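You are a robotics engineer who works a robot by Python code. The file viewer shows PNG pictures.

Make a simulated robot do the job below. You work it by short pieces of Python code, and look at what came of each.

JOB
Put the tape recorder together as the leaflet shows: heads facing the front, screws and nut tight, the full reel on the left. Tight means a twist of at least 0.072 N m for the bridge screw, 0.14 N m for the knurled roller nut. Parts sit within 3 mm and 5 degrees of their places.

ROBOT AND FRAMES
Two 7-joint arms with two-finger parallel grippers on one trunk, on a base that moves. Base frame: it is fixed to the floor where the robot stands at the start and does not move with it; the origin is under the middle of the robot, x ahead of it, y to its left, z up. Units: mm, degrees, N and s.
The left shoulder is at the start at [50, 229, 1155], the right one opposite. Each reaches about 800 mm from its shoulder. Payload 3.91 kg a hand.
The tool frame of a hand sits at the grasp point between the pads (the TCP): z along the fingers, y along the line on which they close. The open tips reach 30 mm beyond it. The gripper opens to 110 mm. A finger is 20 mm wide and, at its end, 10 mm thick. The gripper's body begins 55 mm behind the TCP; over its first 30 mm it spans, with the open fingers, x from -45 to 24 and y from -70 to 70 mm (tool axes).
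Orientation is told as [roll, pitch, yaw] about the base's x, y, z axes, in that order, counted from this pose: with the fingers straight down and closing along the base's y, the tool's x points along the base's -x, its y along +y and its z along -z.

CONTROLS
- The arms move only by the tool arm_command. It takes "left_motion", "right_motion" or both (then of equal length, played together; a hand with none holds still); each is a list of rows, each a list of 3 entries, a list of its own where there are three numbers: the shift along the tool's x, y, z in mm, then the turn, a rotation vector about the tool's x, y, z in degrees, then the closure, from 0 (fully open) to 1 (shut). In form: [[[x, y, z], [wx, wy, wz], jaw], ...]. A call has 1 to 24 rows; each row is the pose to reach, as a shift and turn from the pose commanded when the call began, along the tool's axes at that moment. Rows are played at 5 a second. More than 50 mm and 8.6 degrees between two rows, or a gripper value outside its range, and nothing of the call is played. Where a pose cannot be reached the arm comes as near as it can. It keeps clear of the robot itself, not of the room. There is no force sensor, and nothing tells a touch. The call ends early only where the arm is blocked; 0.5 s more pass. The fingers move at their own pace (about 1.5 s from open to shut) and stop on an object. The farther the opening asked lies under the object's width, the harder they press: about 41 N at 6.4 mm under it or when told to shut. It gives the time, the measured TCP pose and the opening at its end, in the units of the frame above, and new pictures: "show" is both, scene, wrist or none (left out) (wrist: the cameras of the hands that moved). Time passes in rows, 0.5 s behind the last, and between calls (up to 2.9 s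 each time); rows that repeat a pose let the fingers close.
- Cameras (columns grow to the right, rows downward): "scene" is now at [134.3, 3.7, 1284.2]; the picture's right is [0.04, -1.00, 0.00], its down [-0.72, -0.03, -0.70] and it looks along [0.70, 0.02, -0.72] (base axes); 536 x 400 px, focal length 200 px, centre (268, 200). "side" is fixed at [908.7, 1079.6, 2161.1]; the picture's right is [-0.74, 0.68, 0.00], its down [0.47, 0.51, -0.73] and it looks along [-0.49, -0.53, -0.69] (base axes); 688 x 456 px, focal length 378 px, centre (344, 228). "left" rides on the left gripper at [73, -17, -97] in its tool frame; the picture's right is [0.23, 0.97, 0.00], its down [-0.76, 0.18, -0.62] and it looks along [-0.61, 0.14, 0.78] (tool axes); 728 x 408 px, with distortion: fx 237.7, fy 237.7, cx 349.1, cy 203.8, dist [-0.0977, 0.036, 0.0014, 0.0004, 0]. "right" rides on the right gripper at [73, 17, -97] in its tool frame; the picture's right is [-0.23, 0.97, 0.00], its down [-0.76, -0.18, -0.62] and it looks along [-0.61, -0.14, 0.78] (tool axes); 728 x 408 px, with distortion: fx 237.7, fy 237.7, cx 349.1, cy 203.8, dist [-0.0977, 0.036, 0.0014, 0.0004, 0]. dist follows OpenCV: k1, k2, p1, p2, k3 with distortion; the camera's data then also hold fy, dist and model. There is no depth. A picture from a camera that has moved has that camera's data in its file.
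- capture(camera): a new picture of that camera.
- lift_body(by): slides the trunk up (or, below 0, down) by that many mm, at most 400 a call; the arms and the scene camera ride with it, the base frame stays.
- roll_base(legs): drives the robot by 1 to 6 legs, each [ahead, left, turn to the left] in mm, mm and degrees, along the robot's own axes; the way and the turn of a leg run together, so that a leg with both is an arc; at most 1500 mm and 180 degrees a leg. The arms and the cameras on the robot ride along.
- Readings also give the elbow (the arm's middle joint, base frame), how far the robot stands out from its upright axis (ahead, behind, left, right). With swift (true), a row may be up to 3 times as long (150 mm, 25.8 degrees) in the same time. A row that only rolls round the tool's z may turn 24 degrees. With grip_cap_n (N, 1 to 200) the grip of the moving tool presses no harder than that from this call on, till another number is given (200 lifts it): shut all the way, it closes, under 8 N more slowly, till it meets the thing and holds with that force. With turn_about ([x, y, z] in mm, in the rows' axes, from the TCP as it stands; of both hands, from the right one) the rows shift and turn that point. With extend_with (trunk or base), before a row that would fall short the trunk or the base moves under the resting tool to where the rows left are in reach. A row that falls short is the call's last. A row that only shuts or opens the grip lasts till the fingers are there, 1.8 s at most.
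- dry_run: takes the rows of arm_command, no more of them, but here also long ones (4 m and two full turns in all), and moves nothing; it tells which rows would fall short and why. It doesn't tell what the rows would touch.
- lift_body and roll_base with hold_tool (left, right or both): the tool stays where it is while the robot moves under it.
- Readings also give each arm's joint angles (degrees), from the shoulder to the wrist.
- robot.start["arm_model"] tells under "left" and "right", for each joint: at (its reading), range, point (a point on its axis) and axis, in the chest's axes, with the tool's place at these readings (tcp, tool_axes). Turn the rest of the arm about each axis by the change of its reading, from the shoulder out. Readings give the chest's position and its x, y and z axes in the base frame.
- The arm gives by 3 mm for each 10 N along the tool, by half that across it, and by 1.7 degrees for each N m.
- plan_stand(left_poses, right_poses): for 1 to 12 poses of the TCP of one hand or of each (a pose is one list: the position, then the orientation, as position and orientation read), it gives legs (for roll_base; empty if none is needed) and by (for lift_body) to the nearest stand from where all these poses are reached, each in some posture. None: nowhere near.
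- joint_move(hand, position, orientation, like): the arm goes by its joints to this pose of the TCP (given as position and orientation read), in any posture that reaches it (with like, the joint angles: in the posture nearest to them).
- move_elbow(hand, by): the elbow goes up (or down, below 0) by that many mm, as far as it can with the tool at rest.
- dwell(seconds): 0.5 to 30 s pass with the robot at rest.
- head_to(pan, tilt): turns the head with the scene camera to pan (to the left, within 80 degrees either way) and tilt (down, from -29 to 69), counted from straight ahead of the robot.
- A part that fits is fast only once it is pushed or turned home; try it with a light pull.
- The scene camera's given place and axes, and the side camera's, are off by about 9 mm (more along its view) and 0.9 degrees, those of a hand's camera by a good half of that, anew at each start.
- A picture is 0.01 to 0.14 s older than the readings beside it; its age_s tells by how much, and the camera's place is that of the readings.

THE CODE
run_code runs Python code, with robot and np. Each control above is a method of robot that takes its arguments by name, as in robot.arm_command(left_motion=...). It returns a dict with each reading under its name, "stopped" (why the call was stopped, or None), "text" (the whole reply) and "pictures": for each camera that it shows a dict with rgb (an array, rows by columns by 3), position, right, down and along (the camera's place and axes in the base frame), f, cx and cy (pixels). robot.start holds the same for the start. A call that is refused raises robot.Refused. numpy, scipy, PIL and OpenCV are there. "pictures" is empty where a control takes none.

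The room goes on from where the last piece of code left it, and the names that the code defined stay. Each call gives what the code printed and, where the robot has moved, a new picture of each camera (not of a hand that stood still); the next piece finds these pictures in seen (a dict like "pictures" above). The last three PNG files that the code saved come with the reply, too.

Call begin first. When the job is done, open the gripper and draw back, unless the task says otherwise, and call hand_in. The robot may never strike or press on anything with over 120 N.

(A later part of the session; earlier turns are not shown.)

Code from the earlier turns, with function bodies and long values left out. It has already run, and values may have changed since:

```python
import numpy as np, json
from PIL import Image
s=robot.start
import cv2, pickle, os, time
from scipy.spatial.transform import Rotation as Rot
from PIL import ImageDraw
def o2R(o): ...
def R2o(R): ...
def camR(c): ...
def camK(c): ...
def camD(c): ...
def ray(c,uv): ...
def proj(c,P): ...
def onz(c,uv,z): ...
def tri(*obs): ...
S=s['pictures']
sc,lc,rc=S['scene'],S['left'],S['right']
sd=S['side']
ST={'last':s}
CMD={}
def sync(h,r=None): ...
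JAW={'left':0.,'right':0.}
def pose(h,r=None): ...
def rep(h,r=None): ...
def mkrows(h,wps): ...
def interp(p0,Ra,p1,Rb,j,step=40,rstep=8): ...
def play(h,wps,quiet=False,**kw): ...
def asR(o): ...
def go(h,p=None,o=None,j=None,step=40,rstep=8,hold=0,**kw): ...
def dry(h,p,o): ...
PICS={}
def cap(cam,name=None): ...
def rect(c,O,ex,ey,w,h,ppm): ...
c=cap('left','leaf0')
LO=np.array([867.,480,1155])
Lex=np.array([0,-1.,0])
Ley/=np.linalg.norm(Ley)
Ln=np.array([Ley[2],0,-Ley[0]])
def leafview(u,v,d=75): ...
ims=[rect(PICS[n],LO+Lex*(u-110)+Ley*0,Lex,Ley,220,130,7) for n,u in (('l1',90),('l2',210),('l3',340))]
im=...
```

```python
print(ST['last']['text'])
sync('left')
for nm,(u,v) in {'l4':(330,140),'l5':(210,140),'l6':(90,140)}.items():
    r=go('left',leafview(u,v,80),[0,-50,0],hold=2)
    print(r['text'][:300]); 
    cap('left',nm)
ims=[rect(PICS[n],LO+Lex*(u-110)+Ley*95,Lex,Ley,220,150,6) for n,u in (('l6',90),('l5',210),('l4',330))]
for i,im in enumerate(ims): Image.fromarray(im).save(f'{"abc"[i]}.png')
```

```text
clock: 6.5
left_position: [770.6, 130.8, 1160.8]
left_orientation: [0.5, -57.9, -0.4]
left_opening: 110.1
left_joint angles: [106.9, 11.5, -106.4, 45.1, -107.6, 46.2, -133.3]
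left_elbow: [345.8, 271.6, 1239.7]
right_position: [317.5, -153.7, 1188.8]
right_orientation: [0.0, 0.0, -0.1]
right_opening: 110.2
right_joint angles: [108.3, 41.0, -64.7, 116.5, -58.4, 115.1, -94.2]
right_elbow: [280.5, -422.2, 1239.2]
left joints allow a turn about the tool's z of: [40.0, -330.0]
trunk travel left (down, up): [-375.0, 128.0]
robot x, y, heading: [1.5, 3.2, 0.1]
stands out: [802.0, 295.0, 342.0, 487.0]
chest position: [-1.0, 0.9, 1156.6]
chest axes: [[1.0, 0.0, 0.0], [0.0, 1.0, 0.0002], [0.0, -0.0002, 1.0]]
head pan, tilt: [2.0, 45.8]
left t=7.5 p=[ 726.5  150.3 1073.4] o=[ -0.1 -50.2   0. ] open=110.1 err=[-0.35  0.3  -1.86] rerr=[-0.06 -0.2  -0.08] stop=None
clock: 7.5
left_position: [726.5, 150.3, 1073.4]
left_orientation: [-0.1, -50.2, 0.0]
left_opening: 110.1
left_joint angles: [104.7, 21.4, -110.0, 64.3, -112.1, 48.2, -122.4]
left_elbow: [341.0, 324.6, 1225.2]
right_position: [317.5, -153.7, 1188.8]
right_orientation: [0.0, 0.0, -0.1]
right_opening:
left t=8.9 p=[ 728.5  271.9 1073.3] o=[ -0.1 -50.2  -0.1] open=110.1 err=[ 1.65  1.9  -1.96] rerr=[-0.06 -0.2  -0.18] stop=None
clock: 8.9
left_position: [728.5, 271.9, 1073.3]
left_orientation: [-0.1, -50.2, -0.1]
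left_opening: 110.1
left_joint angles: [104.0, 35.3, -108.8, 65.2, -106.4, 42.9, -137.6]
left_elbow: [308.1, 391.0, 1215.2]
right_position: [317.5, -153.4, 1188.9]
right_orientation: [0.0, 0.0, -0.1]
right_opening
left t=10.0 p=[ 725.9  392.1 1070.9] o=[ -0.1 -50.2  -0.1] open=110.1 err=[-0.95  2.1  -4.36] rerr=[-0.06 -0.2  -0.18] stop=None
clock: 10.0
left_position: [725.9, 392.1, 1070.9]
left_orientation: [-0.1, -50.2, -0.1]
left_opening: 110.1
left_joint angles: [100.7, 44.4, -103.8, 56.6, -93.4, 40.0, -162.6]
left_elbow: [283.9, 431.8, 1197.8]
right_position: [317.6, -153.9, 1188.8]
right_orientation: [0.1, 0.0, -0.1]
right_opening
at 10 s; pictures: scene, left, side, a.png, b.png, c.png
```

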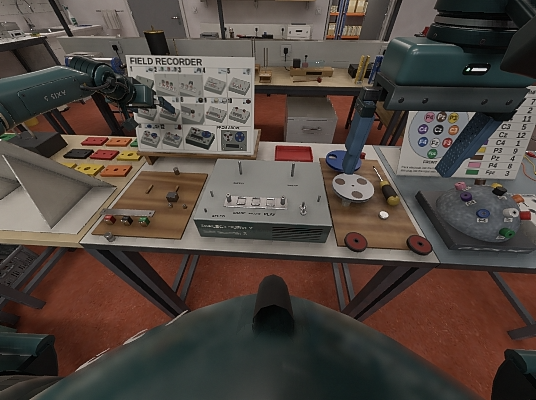

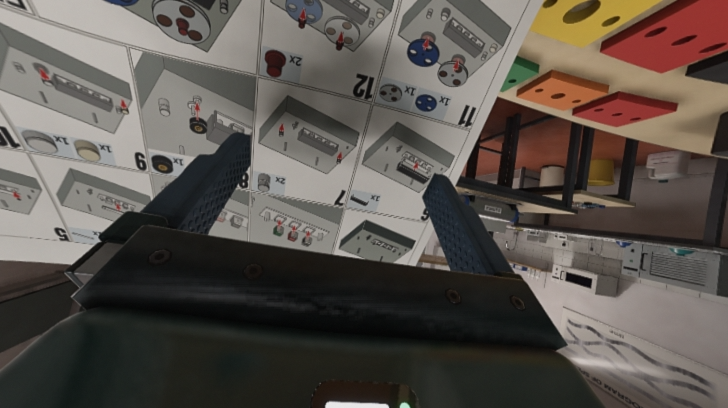

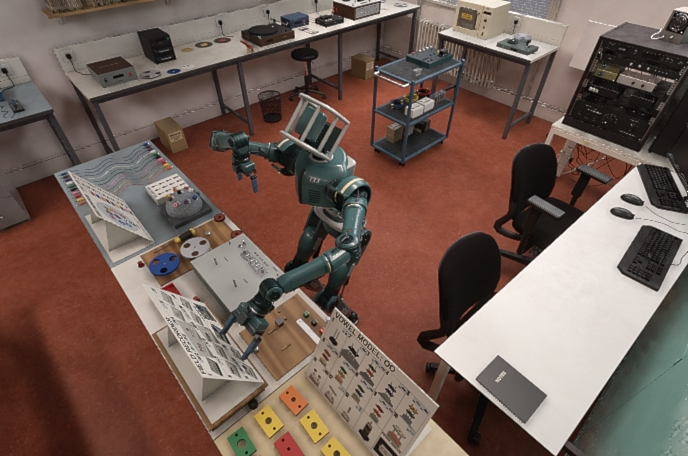

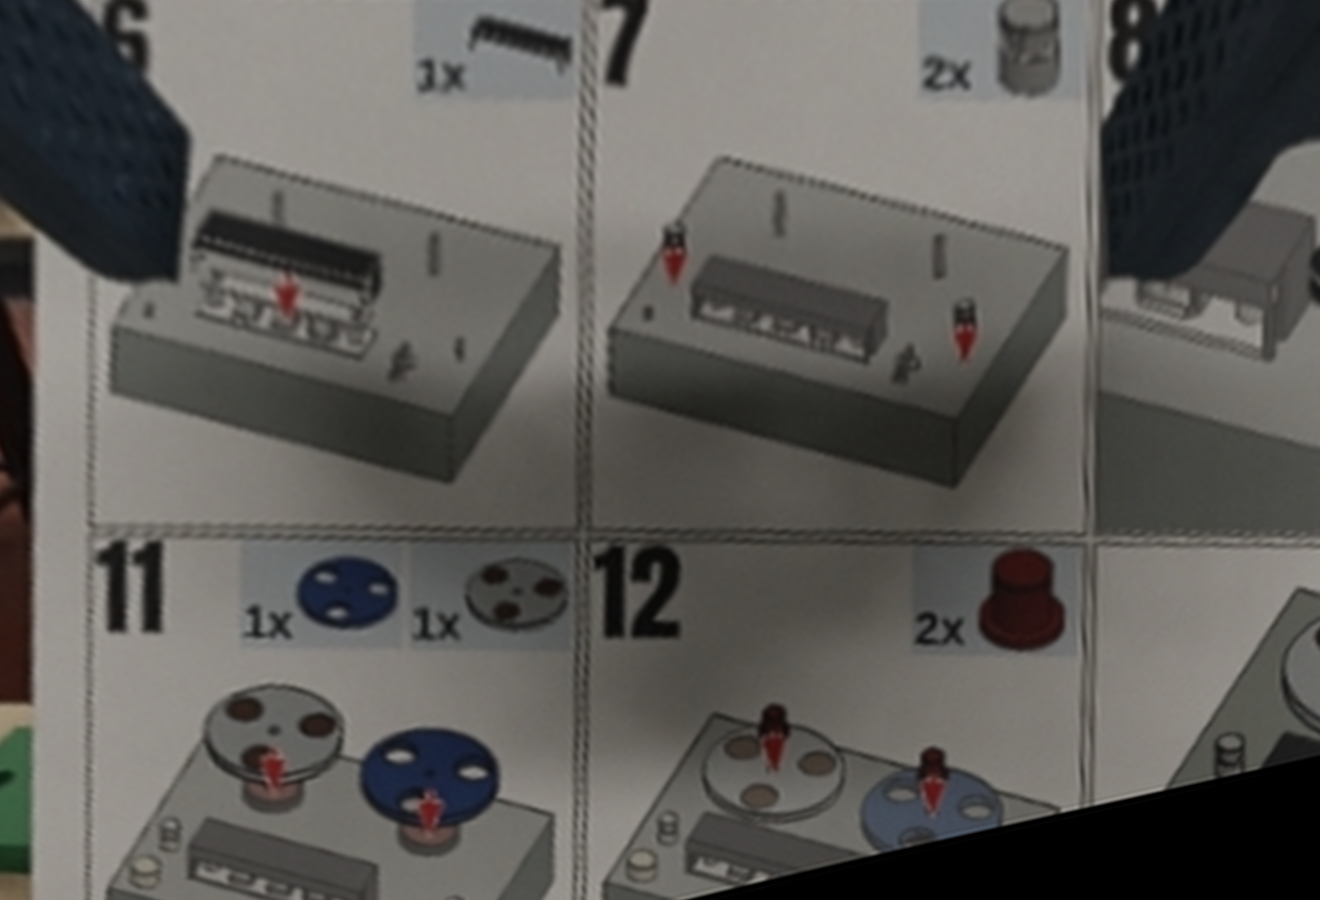

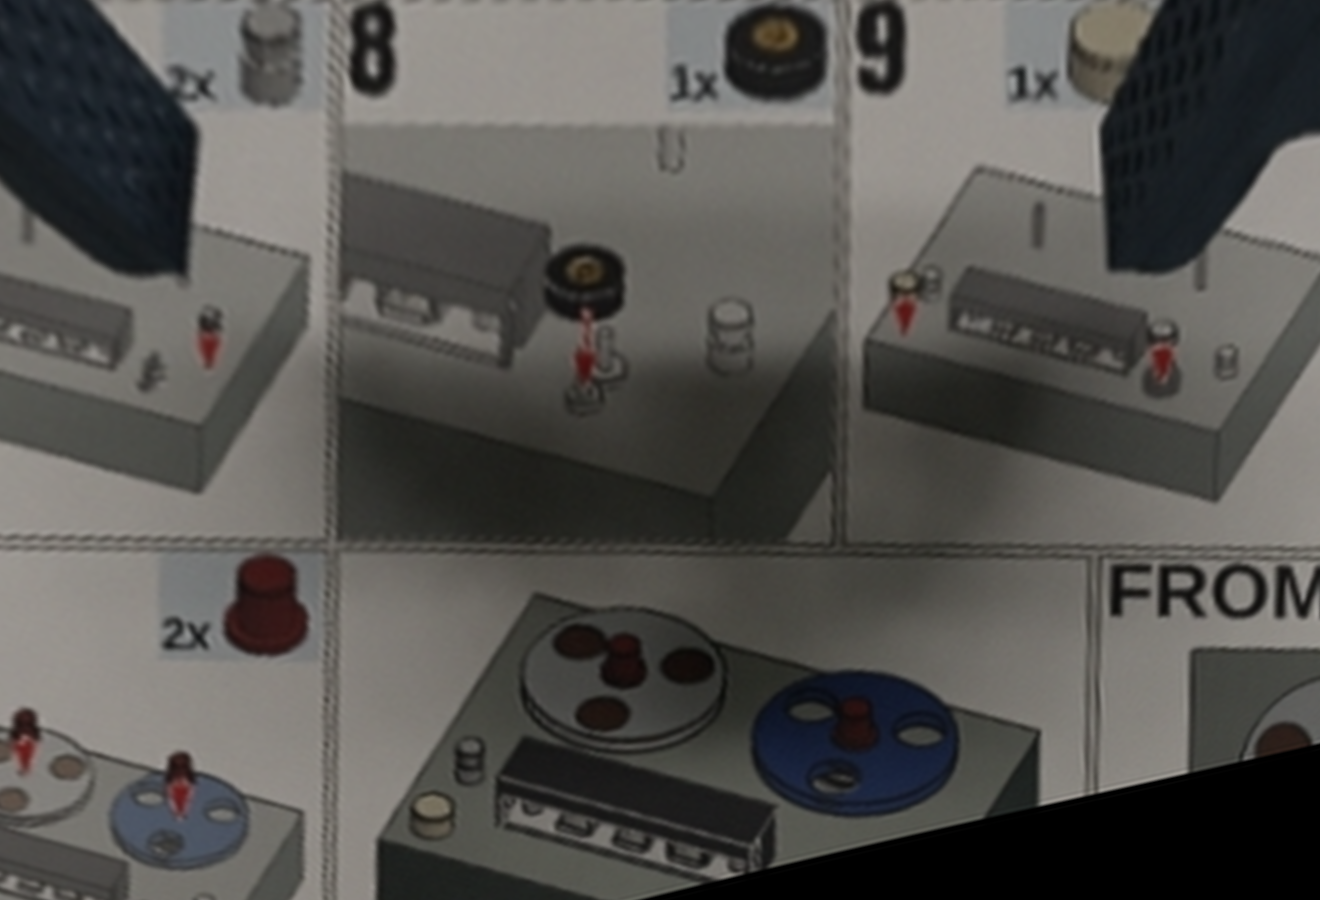

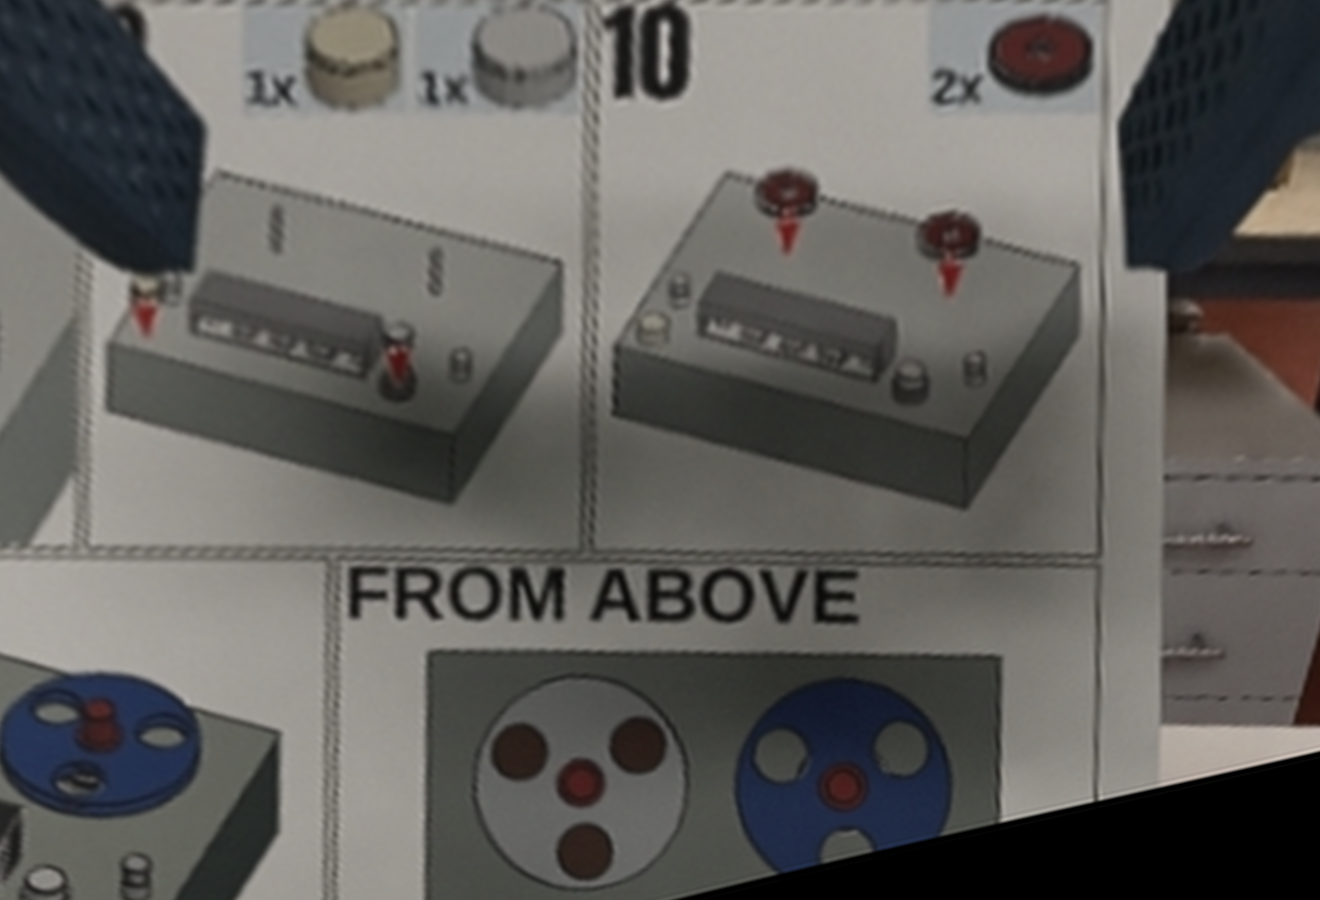

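```python
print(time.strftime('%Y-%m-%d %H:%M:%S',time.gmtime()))
KNOWN=('clock','left_','right_','trunk travel','robot x','stands out','chest ','head pan','left joints allow','right joints allow')
def extra(r):
    return [l for l in r['text'].split('\n') if not l.startswith(KNOWN)]
def play(h,wps,quiet=False,**kw):
    r=None
    for i in range(0,len(wps),24):
        w=wps[i:i+24]
        r=robot.arm_command(**{h+'_motion':mkrows(h,w)},**kw); ST['last']=r
        CMD[h]=[np.array(w[-1][0],float),w[-1][1]]; JAW[h]=w[-1][2]
        ex=extra(r)
        if ex: print('EXTRA',ex)
        if r['stopped'] or any('short' in e for e in ex):
            rep(h); sync(h); raise RuntimeError('stopped: '+str(r['stopped']))
    if not quiet: rep(h)
    return r
go('left',[600,400,1130],[0,-20,0])
go('left',[600,400,1080],[0,0,0],hold=2); cap('left','s1')
def up(c,k=2): return Image.fromarray(c['rgb'][::-1,::-1]).resize((728*k,408*k),Image.LANCZOS)
up(PICS['s1']).save('a.png')
go('left',[500,380,1050],[0,0,0],hold=2); cap('left','s2')
up(PICS['s2']).save('b.png')
```

```text
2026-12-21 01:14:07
left t=11.2 p=[ 601.7  400.6 1126.4] o=[ -0.1 -20.3   0.1] open=110.1 err=[ 1.7  0.6 -3.6] rerr=[-0.09 -0.3   0.07] stop=None
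EXTRA ['left hand out of reach, approached as far as the arm can: row 3 (row 3: joint 7 at its end (1 is at the shoulder); short by 13.0 mm and 5.0 degrees)']
left t=12.3 p=[ 599.5  400.7 1090.2] o=[-0.1 -5.7  0. ] open=110.1 err=[-0.5  0.7 10.2] rerr=[-0.1 -5.7 -0. ] stop=None
Traceback (most recent call last):
  File "code7", line 19, in <module>
    go('left',[600,400,1080],[0,0,0],hold=2); cap('left','s1')
    ~~^^^^^^^^^^^^^^^^^^^^^^^^^^^^^^^^^^^^^^
  File "code3", line 45, in go
    return play(h,w,**kw)
  File "code7", line 15, in play
    rep(h); sync(h); raise RuntimeError('stopped: '+str(r['stopped']))
                     ^^^^^^^^^^^^^^^^^^^^^^^^^^^^^^^^^^^^^^^^^^^^^^^^^
RuntimeError: stopped: None
at 12 s; pictures: scene, left, side
```

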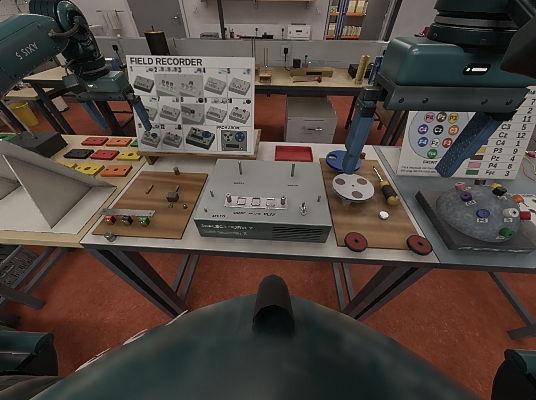

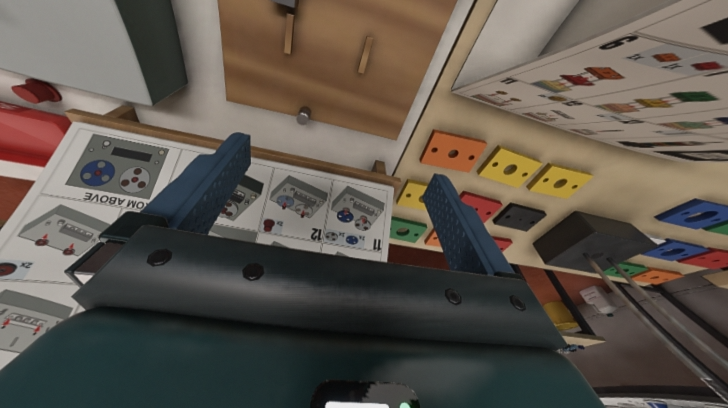

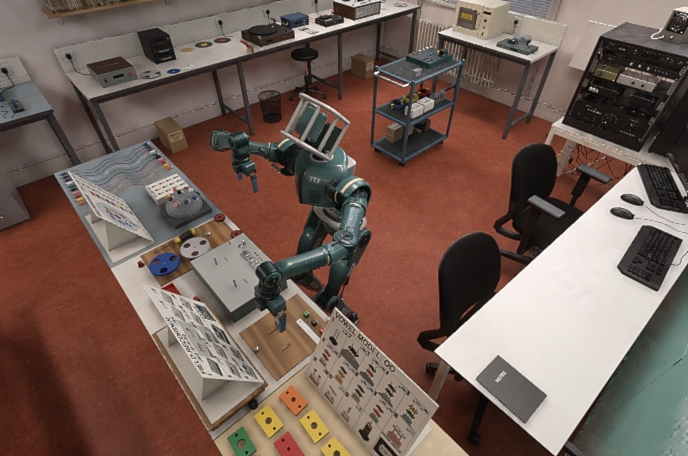

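```python
def up(c,k=2): return Image.fromarray(c['rgb'][::-1,::-1]).resize((728*k,408*k),Image.LANCZOS)
go('left',[500,340,1060],[0,0,15],hold=2); cap('left','s2')
up(PICS['s2']).save('a.png')
print(ST['last']['text'])
go('left',[560,200,1080],[0,0,15],hold=2)
go('left',[660,60,1080],[0,0,0],hold=2); cap('left','s3')
up(PICS['s3']).save('b.png')
print(onz(sd,(253,404),860))
```

```text
left t=13.6 p=[ 501.7  339.5 1060.6] o=[ 0.2  0.  15.2] open=110.1 err=[ 1.7 -0.5  0.6] rerr=[0.19 0.05 0.2 ] stop=None
clock: 13.6
left_position: [501.7, 339.5, 1060.6]
left_orientation: [0.2, 0.0, 15.2]
left_opening: 110.1
left_joint angles: [99.2, 55.2, -86.3, 85.6, -85.6, 101.8, -133.8]
left_elbow: [243.4, 472.0, 1187.2]
right_position: [317.6, -153.6, 1188.8]
right_orientation: [0.0, 0.0, -0.1]
right_opening: 110.2
right_joint angles: [108.2, 41.0, -64.7, 116.5, -58.4, 115.1, -94.2]
right_elbow: [281.2, -418.0, 1240.6]
left joints allow a turn about the tool's z of: [30.0, -300.0]
trunk travel left (down, up): [-375.0, 128.0]
robot x, y, heading: [1.5, 3.2, 0.1]
stands out: [550.0, 295.0, 534.0, 487.0]
chest position: [-0.8, 0.4, 1156.2]
chest axes: [[1.0, 0.0, -0.0001], [0.0, 1.0, 0.0], [0.0001, 0.0, 1.0]]
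head pan, tilt: [2.0, 45.8]
left t=15.2 p=[ 564.2  198.7 1078.1] o=[ 0.2  0.1 15.1] open=110.1 err=[ 4.2 -1.3 -1.9] rerr=[0.17 0.15 0.1 ] stop=None
EXTRA ['left hand out of reach, approached as far as the arm can: row 4 (row 4: the arm is stretched; short by 10.0 mm and 1.0 degrees)']
left t=16.5 p=[ 634.3   96.1 1079.6] o=[-0.1  0.   3.9] open=110.1 err=[-25.7  36.1  -0.4] rerr=[-0.1 -0.   3.9] stop=None
Traceback (most recent call last):
  File "code8", line 7, in <module>
    go('left',[660,60,1080],[0,0,0],hold=2); cap('left','s3')
    ~~^^^^^^^^^^^^^^^^^^^^^^^^^^^^^^^^^^^^^
  File "code3", line 45, in go
    return play(h,w,**kw)
  File "code7", line 15, in play
    rep(h); sync(h); raise RuntimeError('stopped: '+str(r['stopped']))
                     ^^^^^^^^^^^^^^^^^^^^^^^^^^^^^^^^^^^^^^^^^^^^^^^^^
RuntimeError: stopped: None
at 17 s; pictures: scene, left, side, a.png
```

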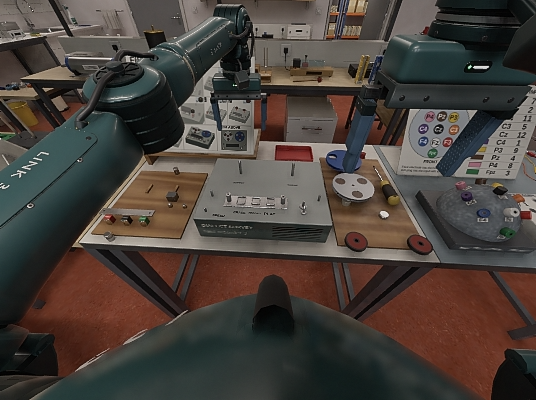

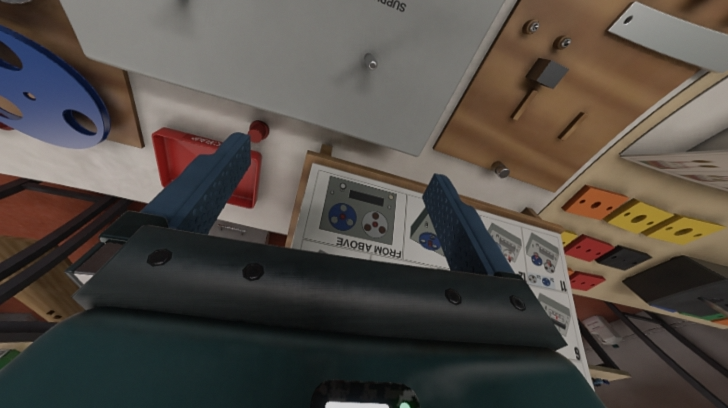

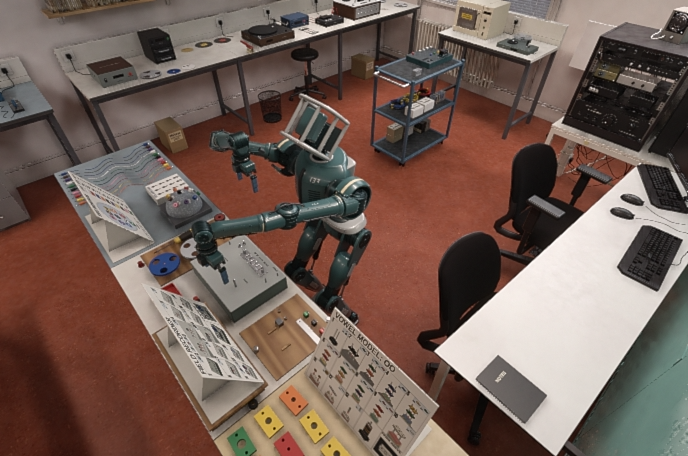

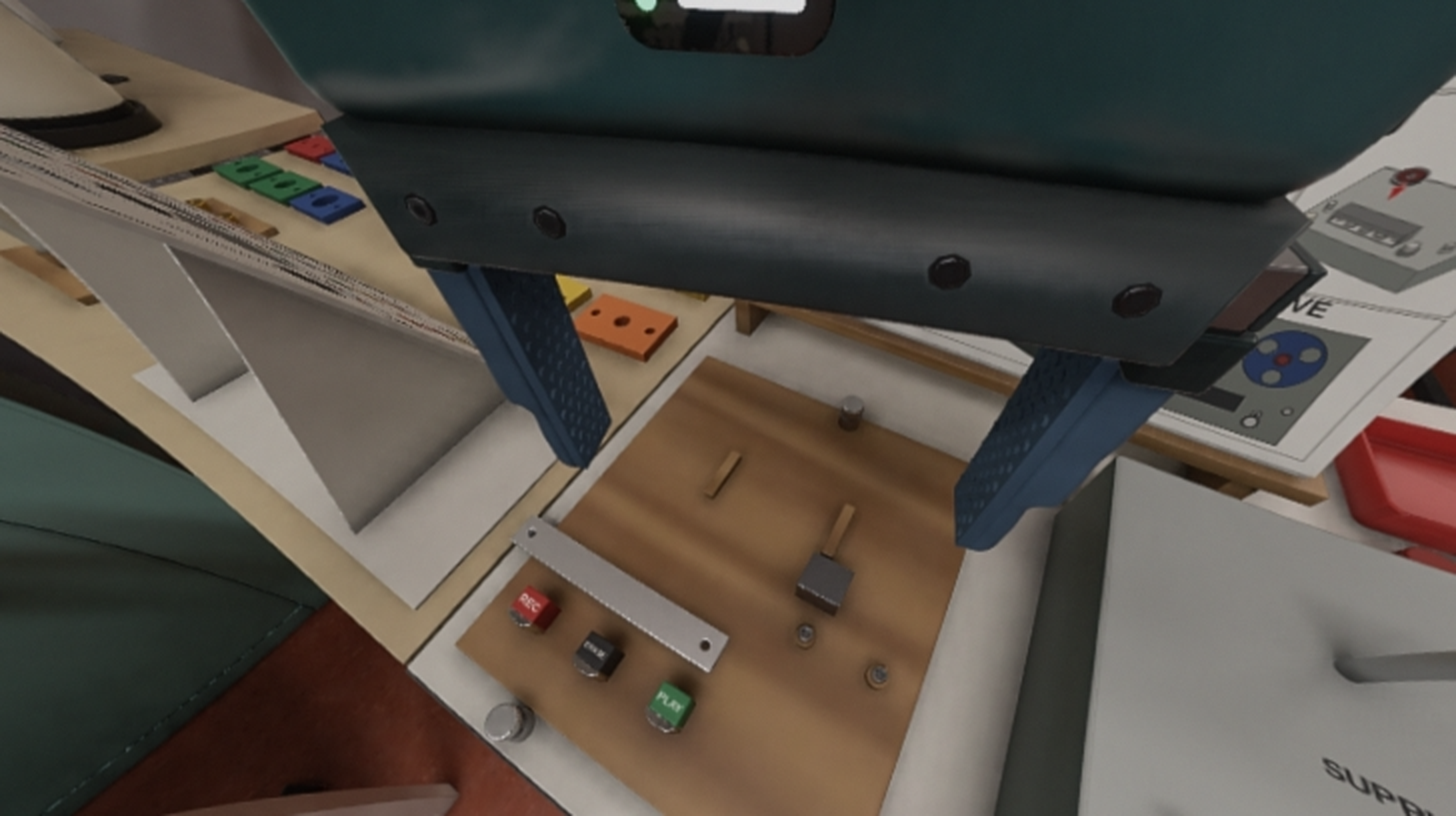

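```python
cap('left','s3')
print(onz(sd,(253,404),860))
go('left',[450,300,1120],[0,0,15])
sync('right')
go('right',[500,-280,1080],[0,0,0],hold=2); cap('right','r1')
up(PICS['r1']).save('a.png')
go('right',[680,-200,1060],[0,-20,0],hold=2); cap('right','r2')
up(PICS['r2']).save('b.png')
Image.fromarray(cap('side')['rgb']).crop((200,60,440,340)).resize((1200,1400),Image.LANCZOS).save('c.png')
```

```text
[785.67 494.46 860.  ]
left t=18.8 p=[ 452.2  299.1 1120.4] o=[ 0.   0.  14.9] open=110.1 err=[ 2.2 -0.9  0.4] rerr=[-0.  -0.  -0.1] stop=None
right t=20.7 p=[ 500.8 -279.2 1079.1] o=[0.  0.1 0. ] open=110.2 err=[ 0.8  0.8 -0.9] rerr=[-0.   0.1 -0. ] stop=None
right t=22.5 p=[ 680.6 -200.3 1060.5] o=[ -0.1 -19.8   0. ] open=110.2 err=[ 0.6 -0.3  0.5] rerr=[-0.09  0.2  -0.03] stop=None
at 22 s; pictures: scene, right, left, side, a.png, b.png, c.png
```

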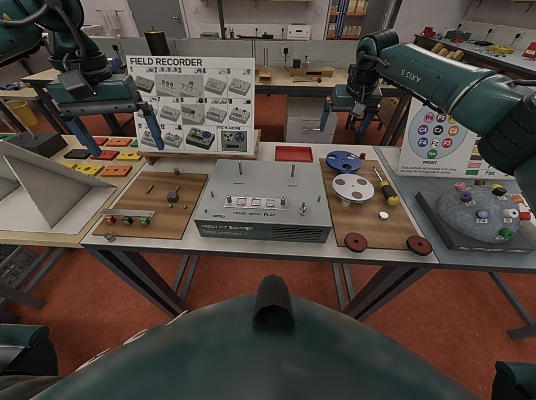

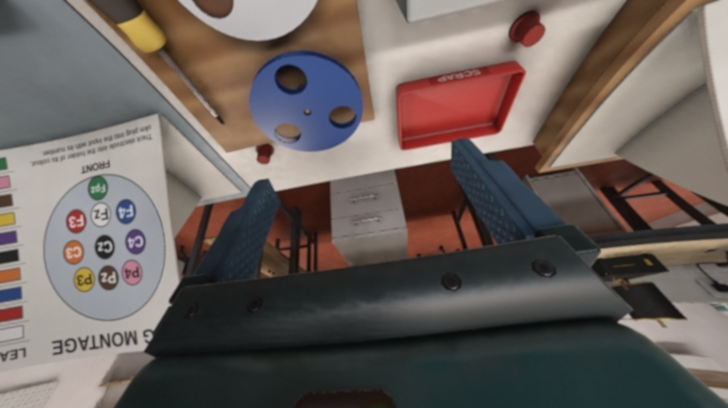

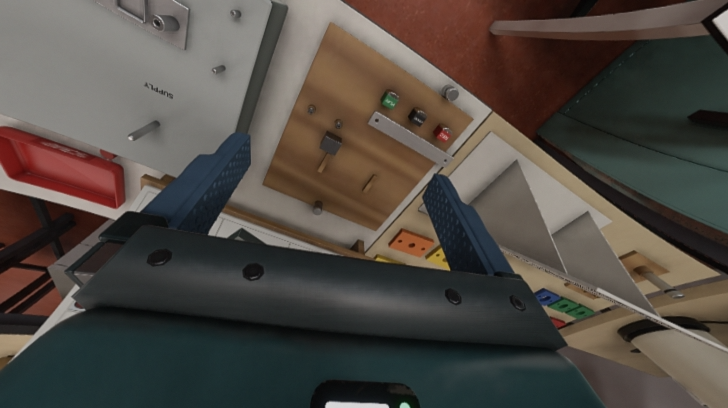

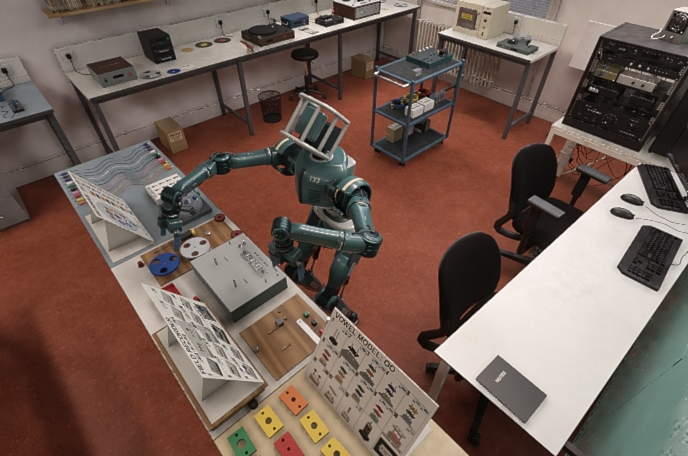

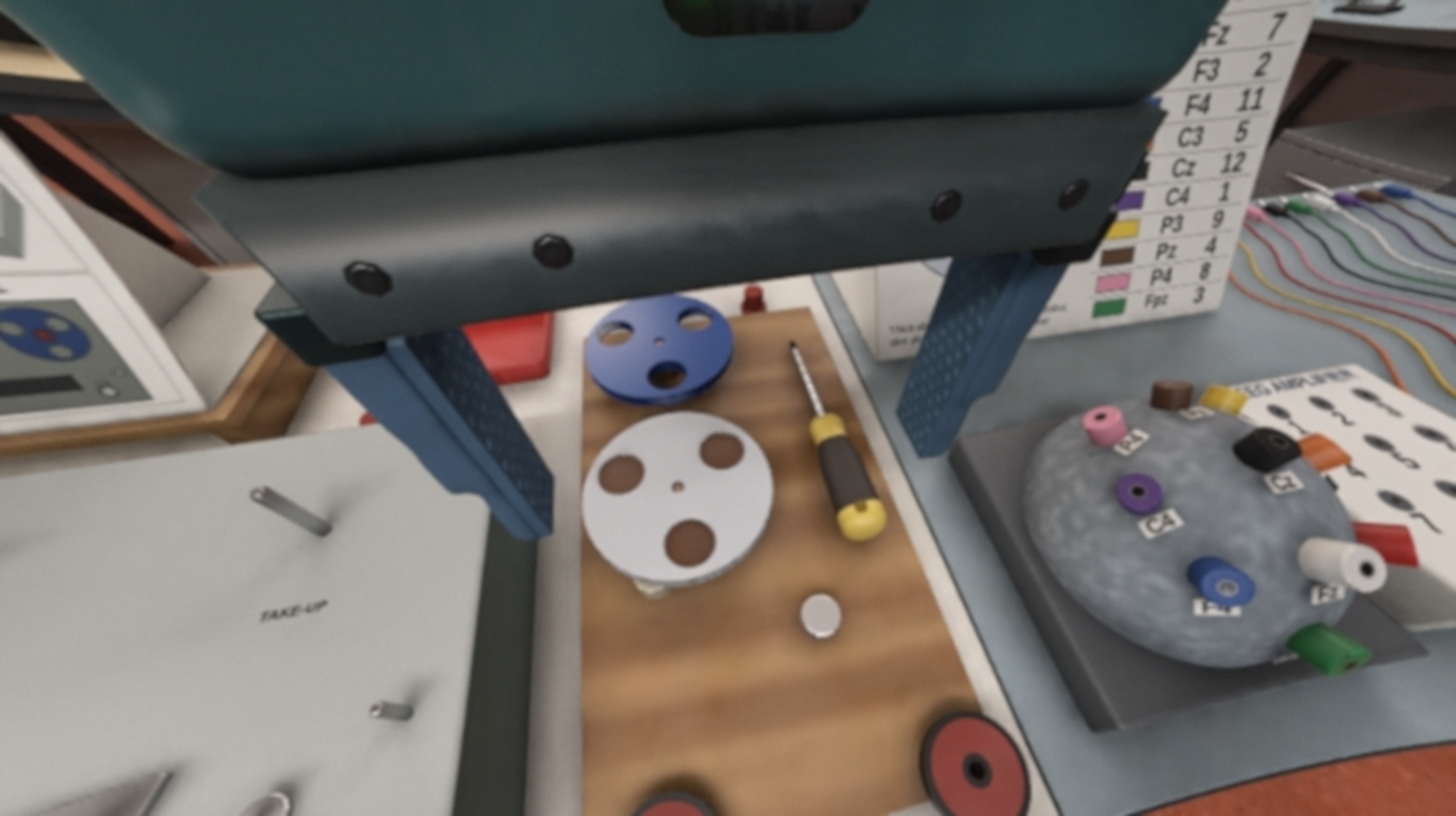

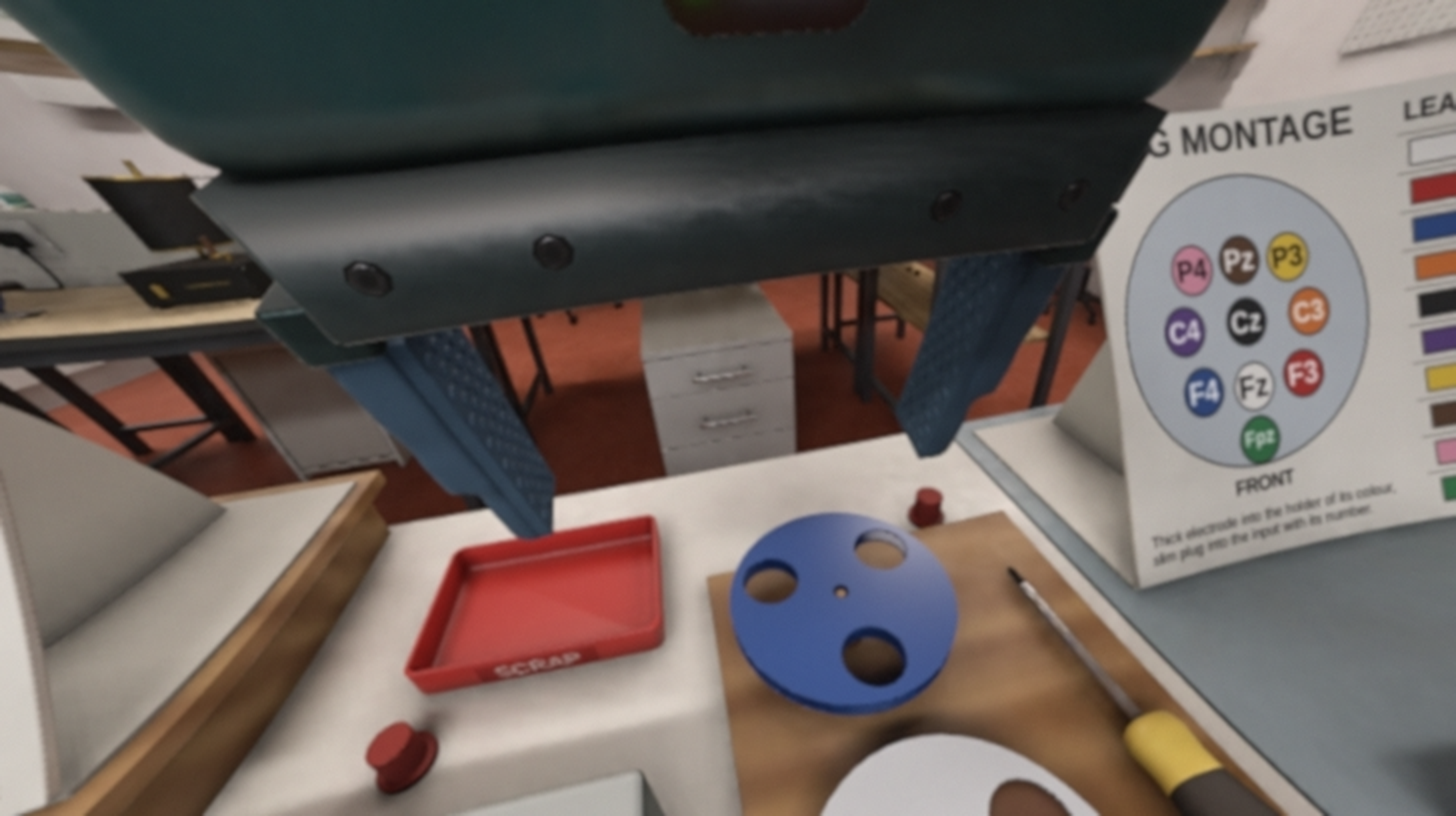

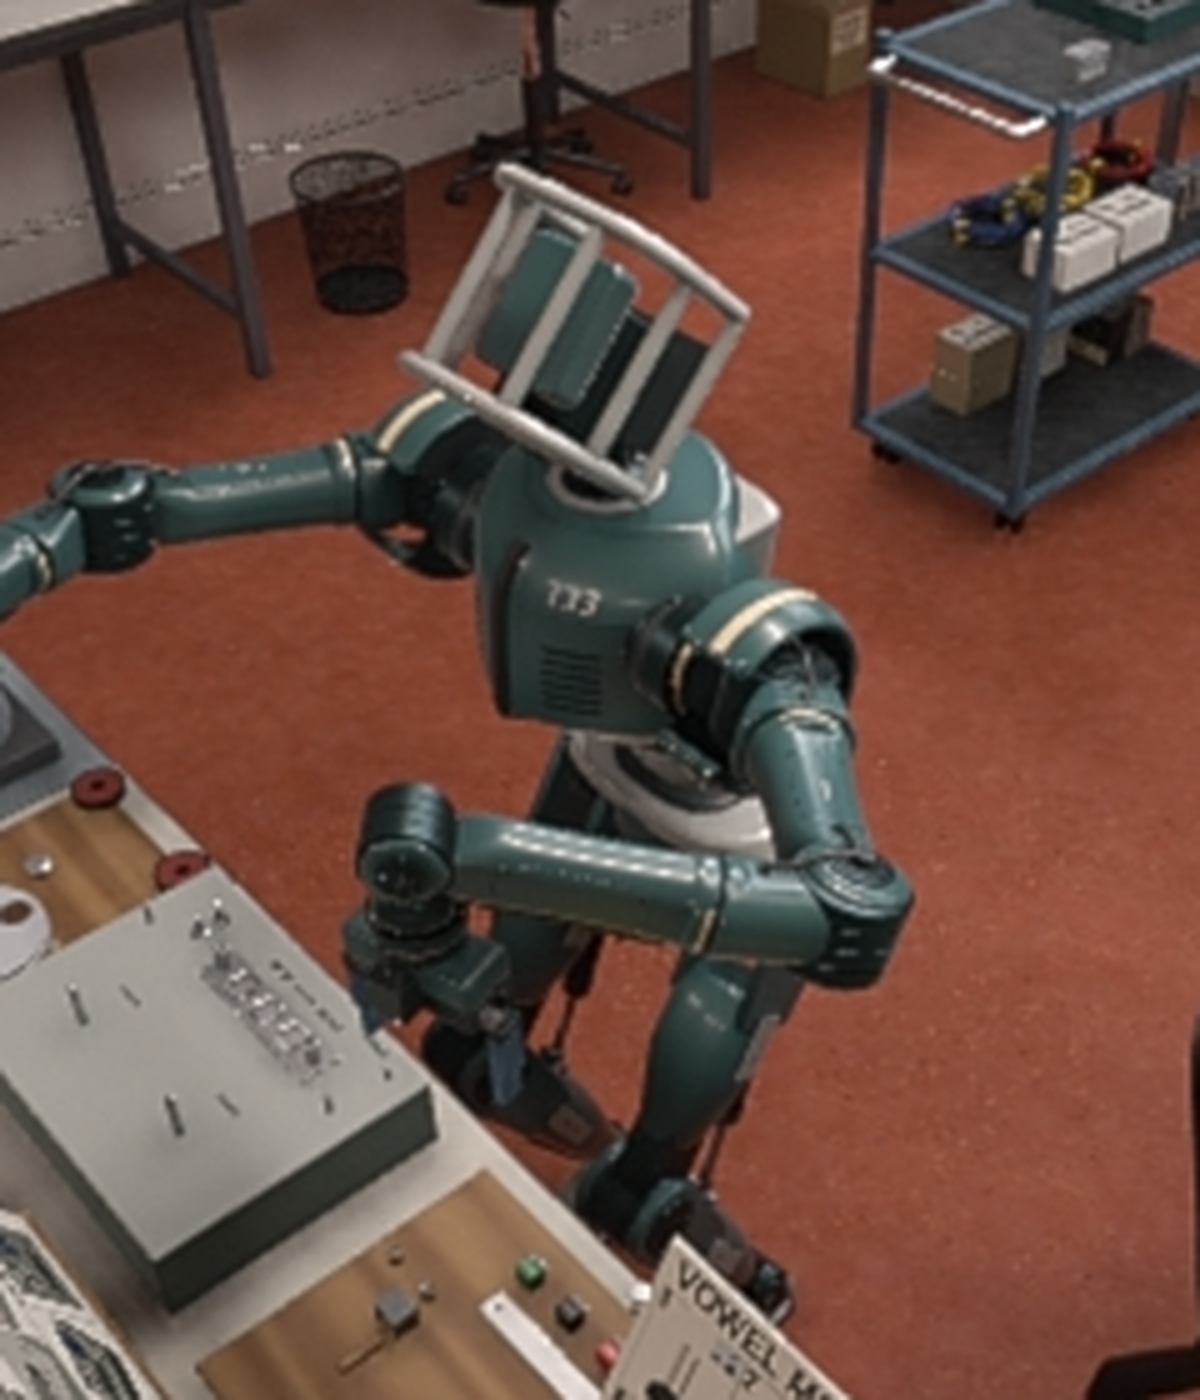

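```python
go('right',[450,-250,1120],[0,0,0])
dry('left',[520,330,990],[0,-55,0])
go('left',[520,330,1060],[0,-55,0])
go('left',[520,330,990],[0,-55,0],hold=2); cap('left','u1')
up(PICS['u1']).save('a.png')
```

```text
right t=24.3 p=[ 450.6 -251.5 1119.9] o=[-0.2 -0.3 -0.1] open=110.2 err=[ 0.6 -1.5 -0.1] rerr=[-0.2 -0.3 -0.1] stop=None
every row is in reach
left t=26.3 p=[ 521.1  327.6 1061.7] o=[  0.2 -55.2   0. ] open=110.1 err=[ 1.1 -2.4  1.7] rerr=[ 0.11 -0.2   0.16] stop=None
left t=27.3 p=[521.9 326.3 991.8] o=[  0.  -55.1   0.1] open=110.1 err=[ 1.9 -3.7  1.8] rerr=[ 0.  -0.1  0.1] stop=None
at 27 s; pictures: scene, right, left, side, a.png
```

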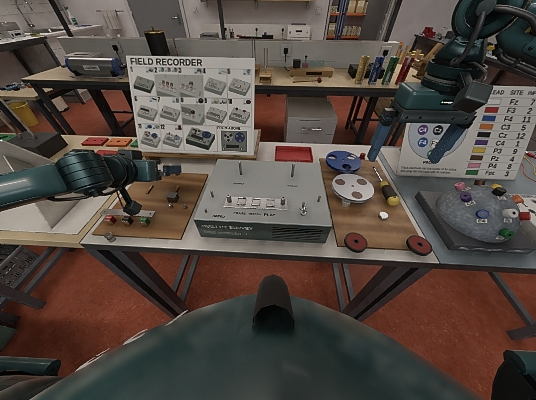

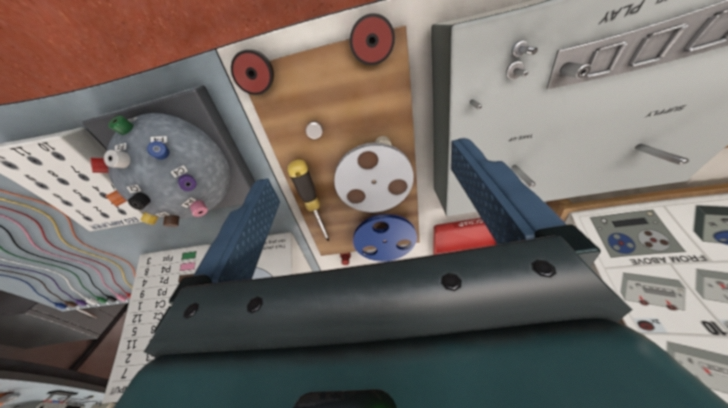

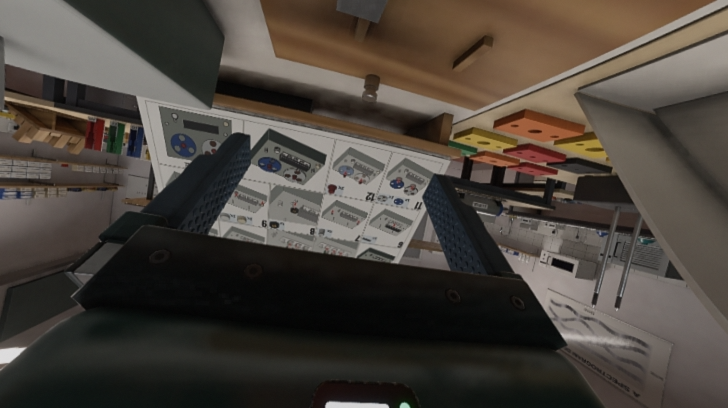

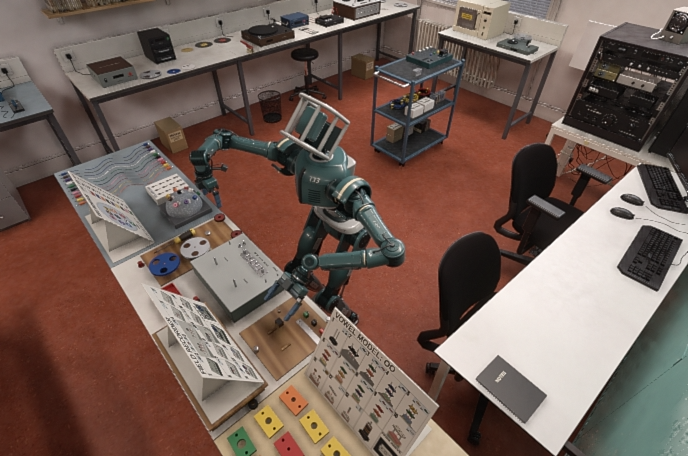

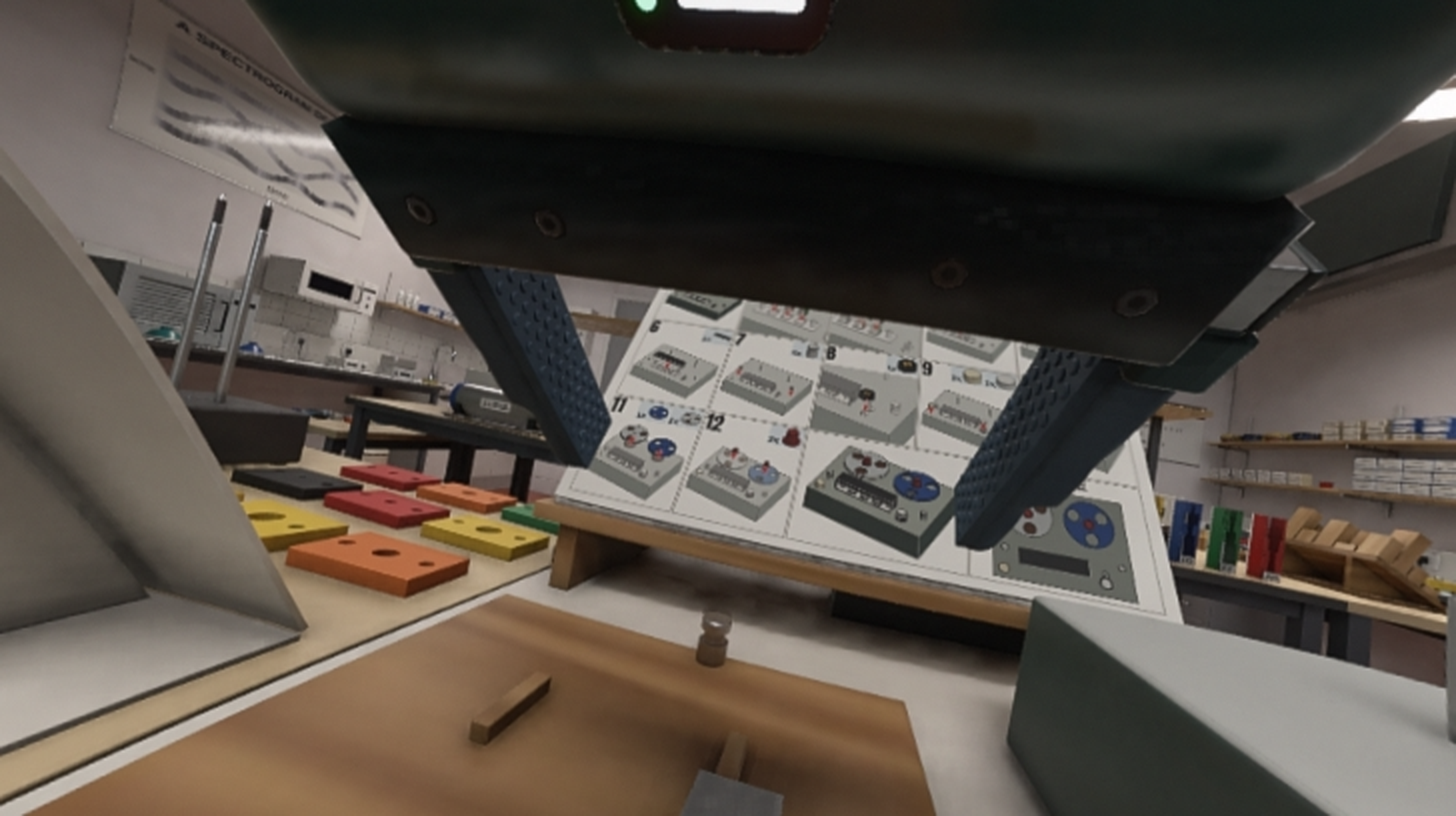

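```python
def crop(c,box,k=6,g=1.0,flip=True,grid=False):
    x0,y0,x1,y1=box
    a=c['rgb'][y0:y1,x0:x1].astype(float)/255
    a=(np.clip(a,0,1)**g*255).astype(np.uint8)
    im=Image.fromarray(a).resize(((x1-x0)*k,(y1-y0)*k),Image.BICUBIC)
    if flip: im=im.rotate(180)
    if grid:
        d=ImageDraw.Draw(im); st=grid
        for x in range((x0//st+1)*st,x1,st):
            X=(x-x0+.5)*k; X=im.width-X if flip else X
            d.line([(X,0),(X,8)],fill=(255,255,0)); d.text((X+2,8),str(x),fill=(255,255,0))
        for y in range((y0//st+1)*st,y1,st):
            Y=(y-y0+.5)*k; Y=im.height-Y if flip else Y
            d.line([(0,Y),(8,Y)],fill=(255,255,0)); d.text((10,Y-5),str(y),fill=(255,255,0))
    return im
crop(PICS['u1'],(180,40,480,170),5,0.5,grid=20).save('a.png')
go('left',[600,310,960],[0,-50,-20],hold=2); cap('left','u2')
crop(PICS['u2'],(100,0,600,230),3,0.5,grid=20).save('b.png')
```

```text
left t=28.8 p=[602.  308.4 961.8] o=[ -0.1 -50.  -19.8] open=110.1 err=[ 2.  -1.6  1.8] rerr=[-0.06  0.02  0.12] stop=None
at 29 s; pictures: scene, left, side, a.png, b.png
```

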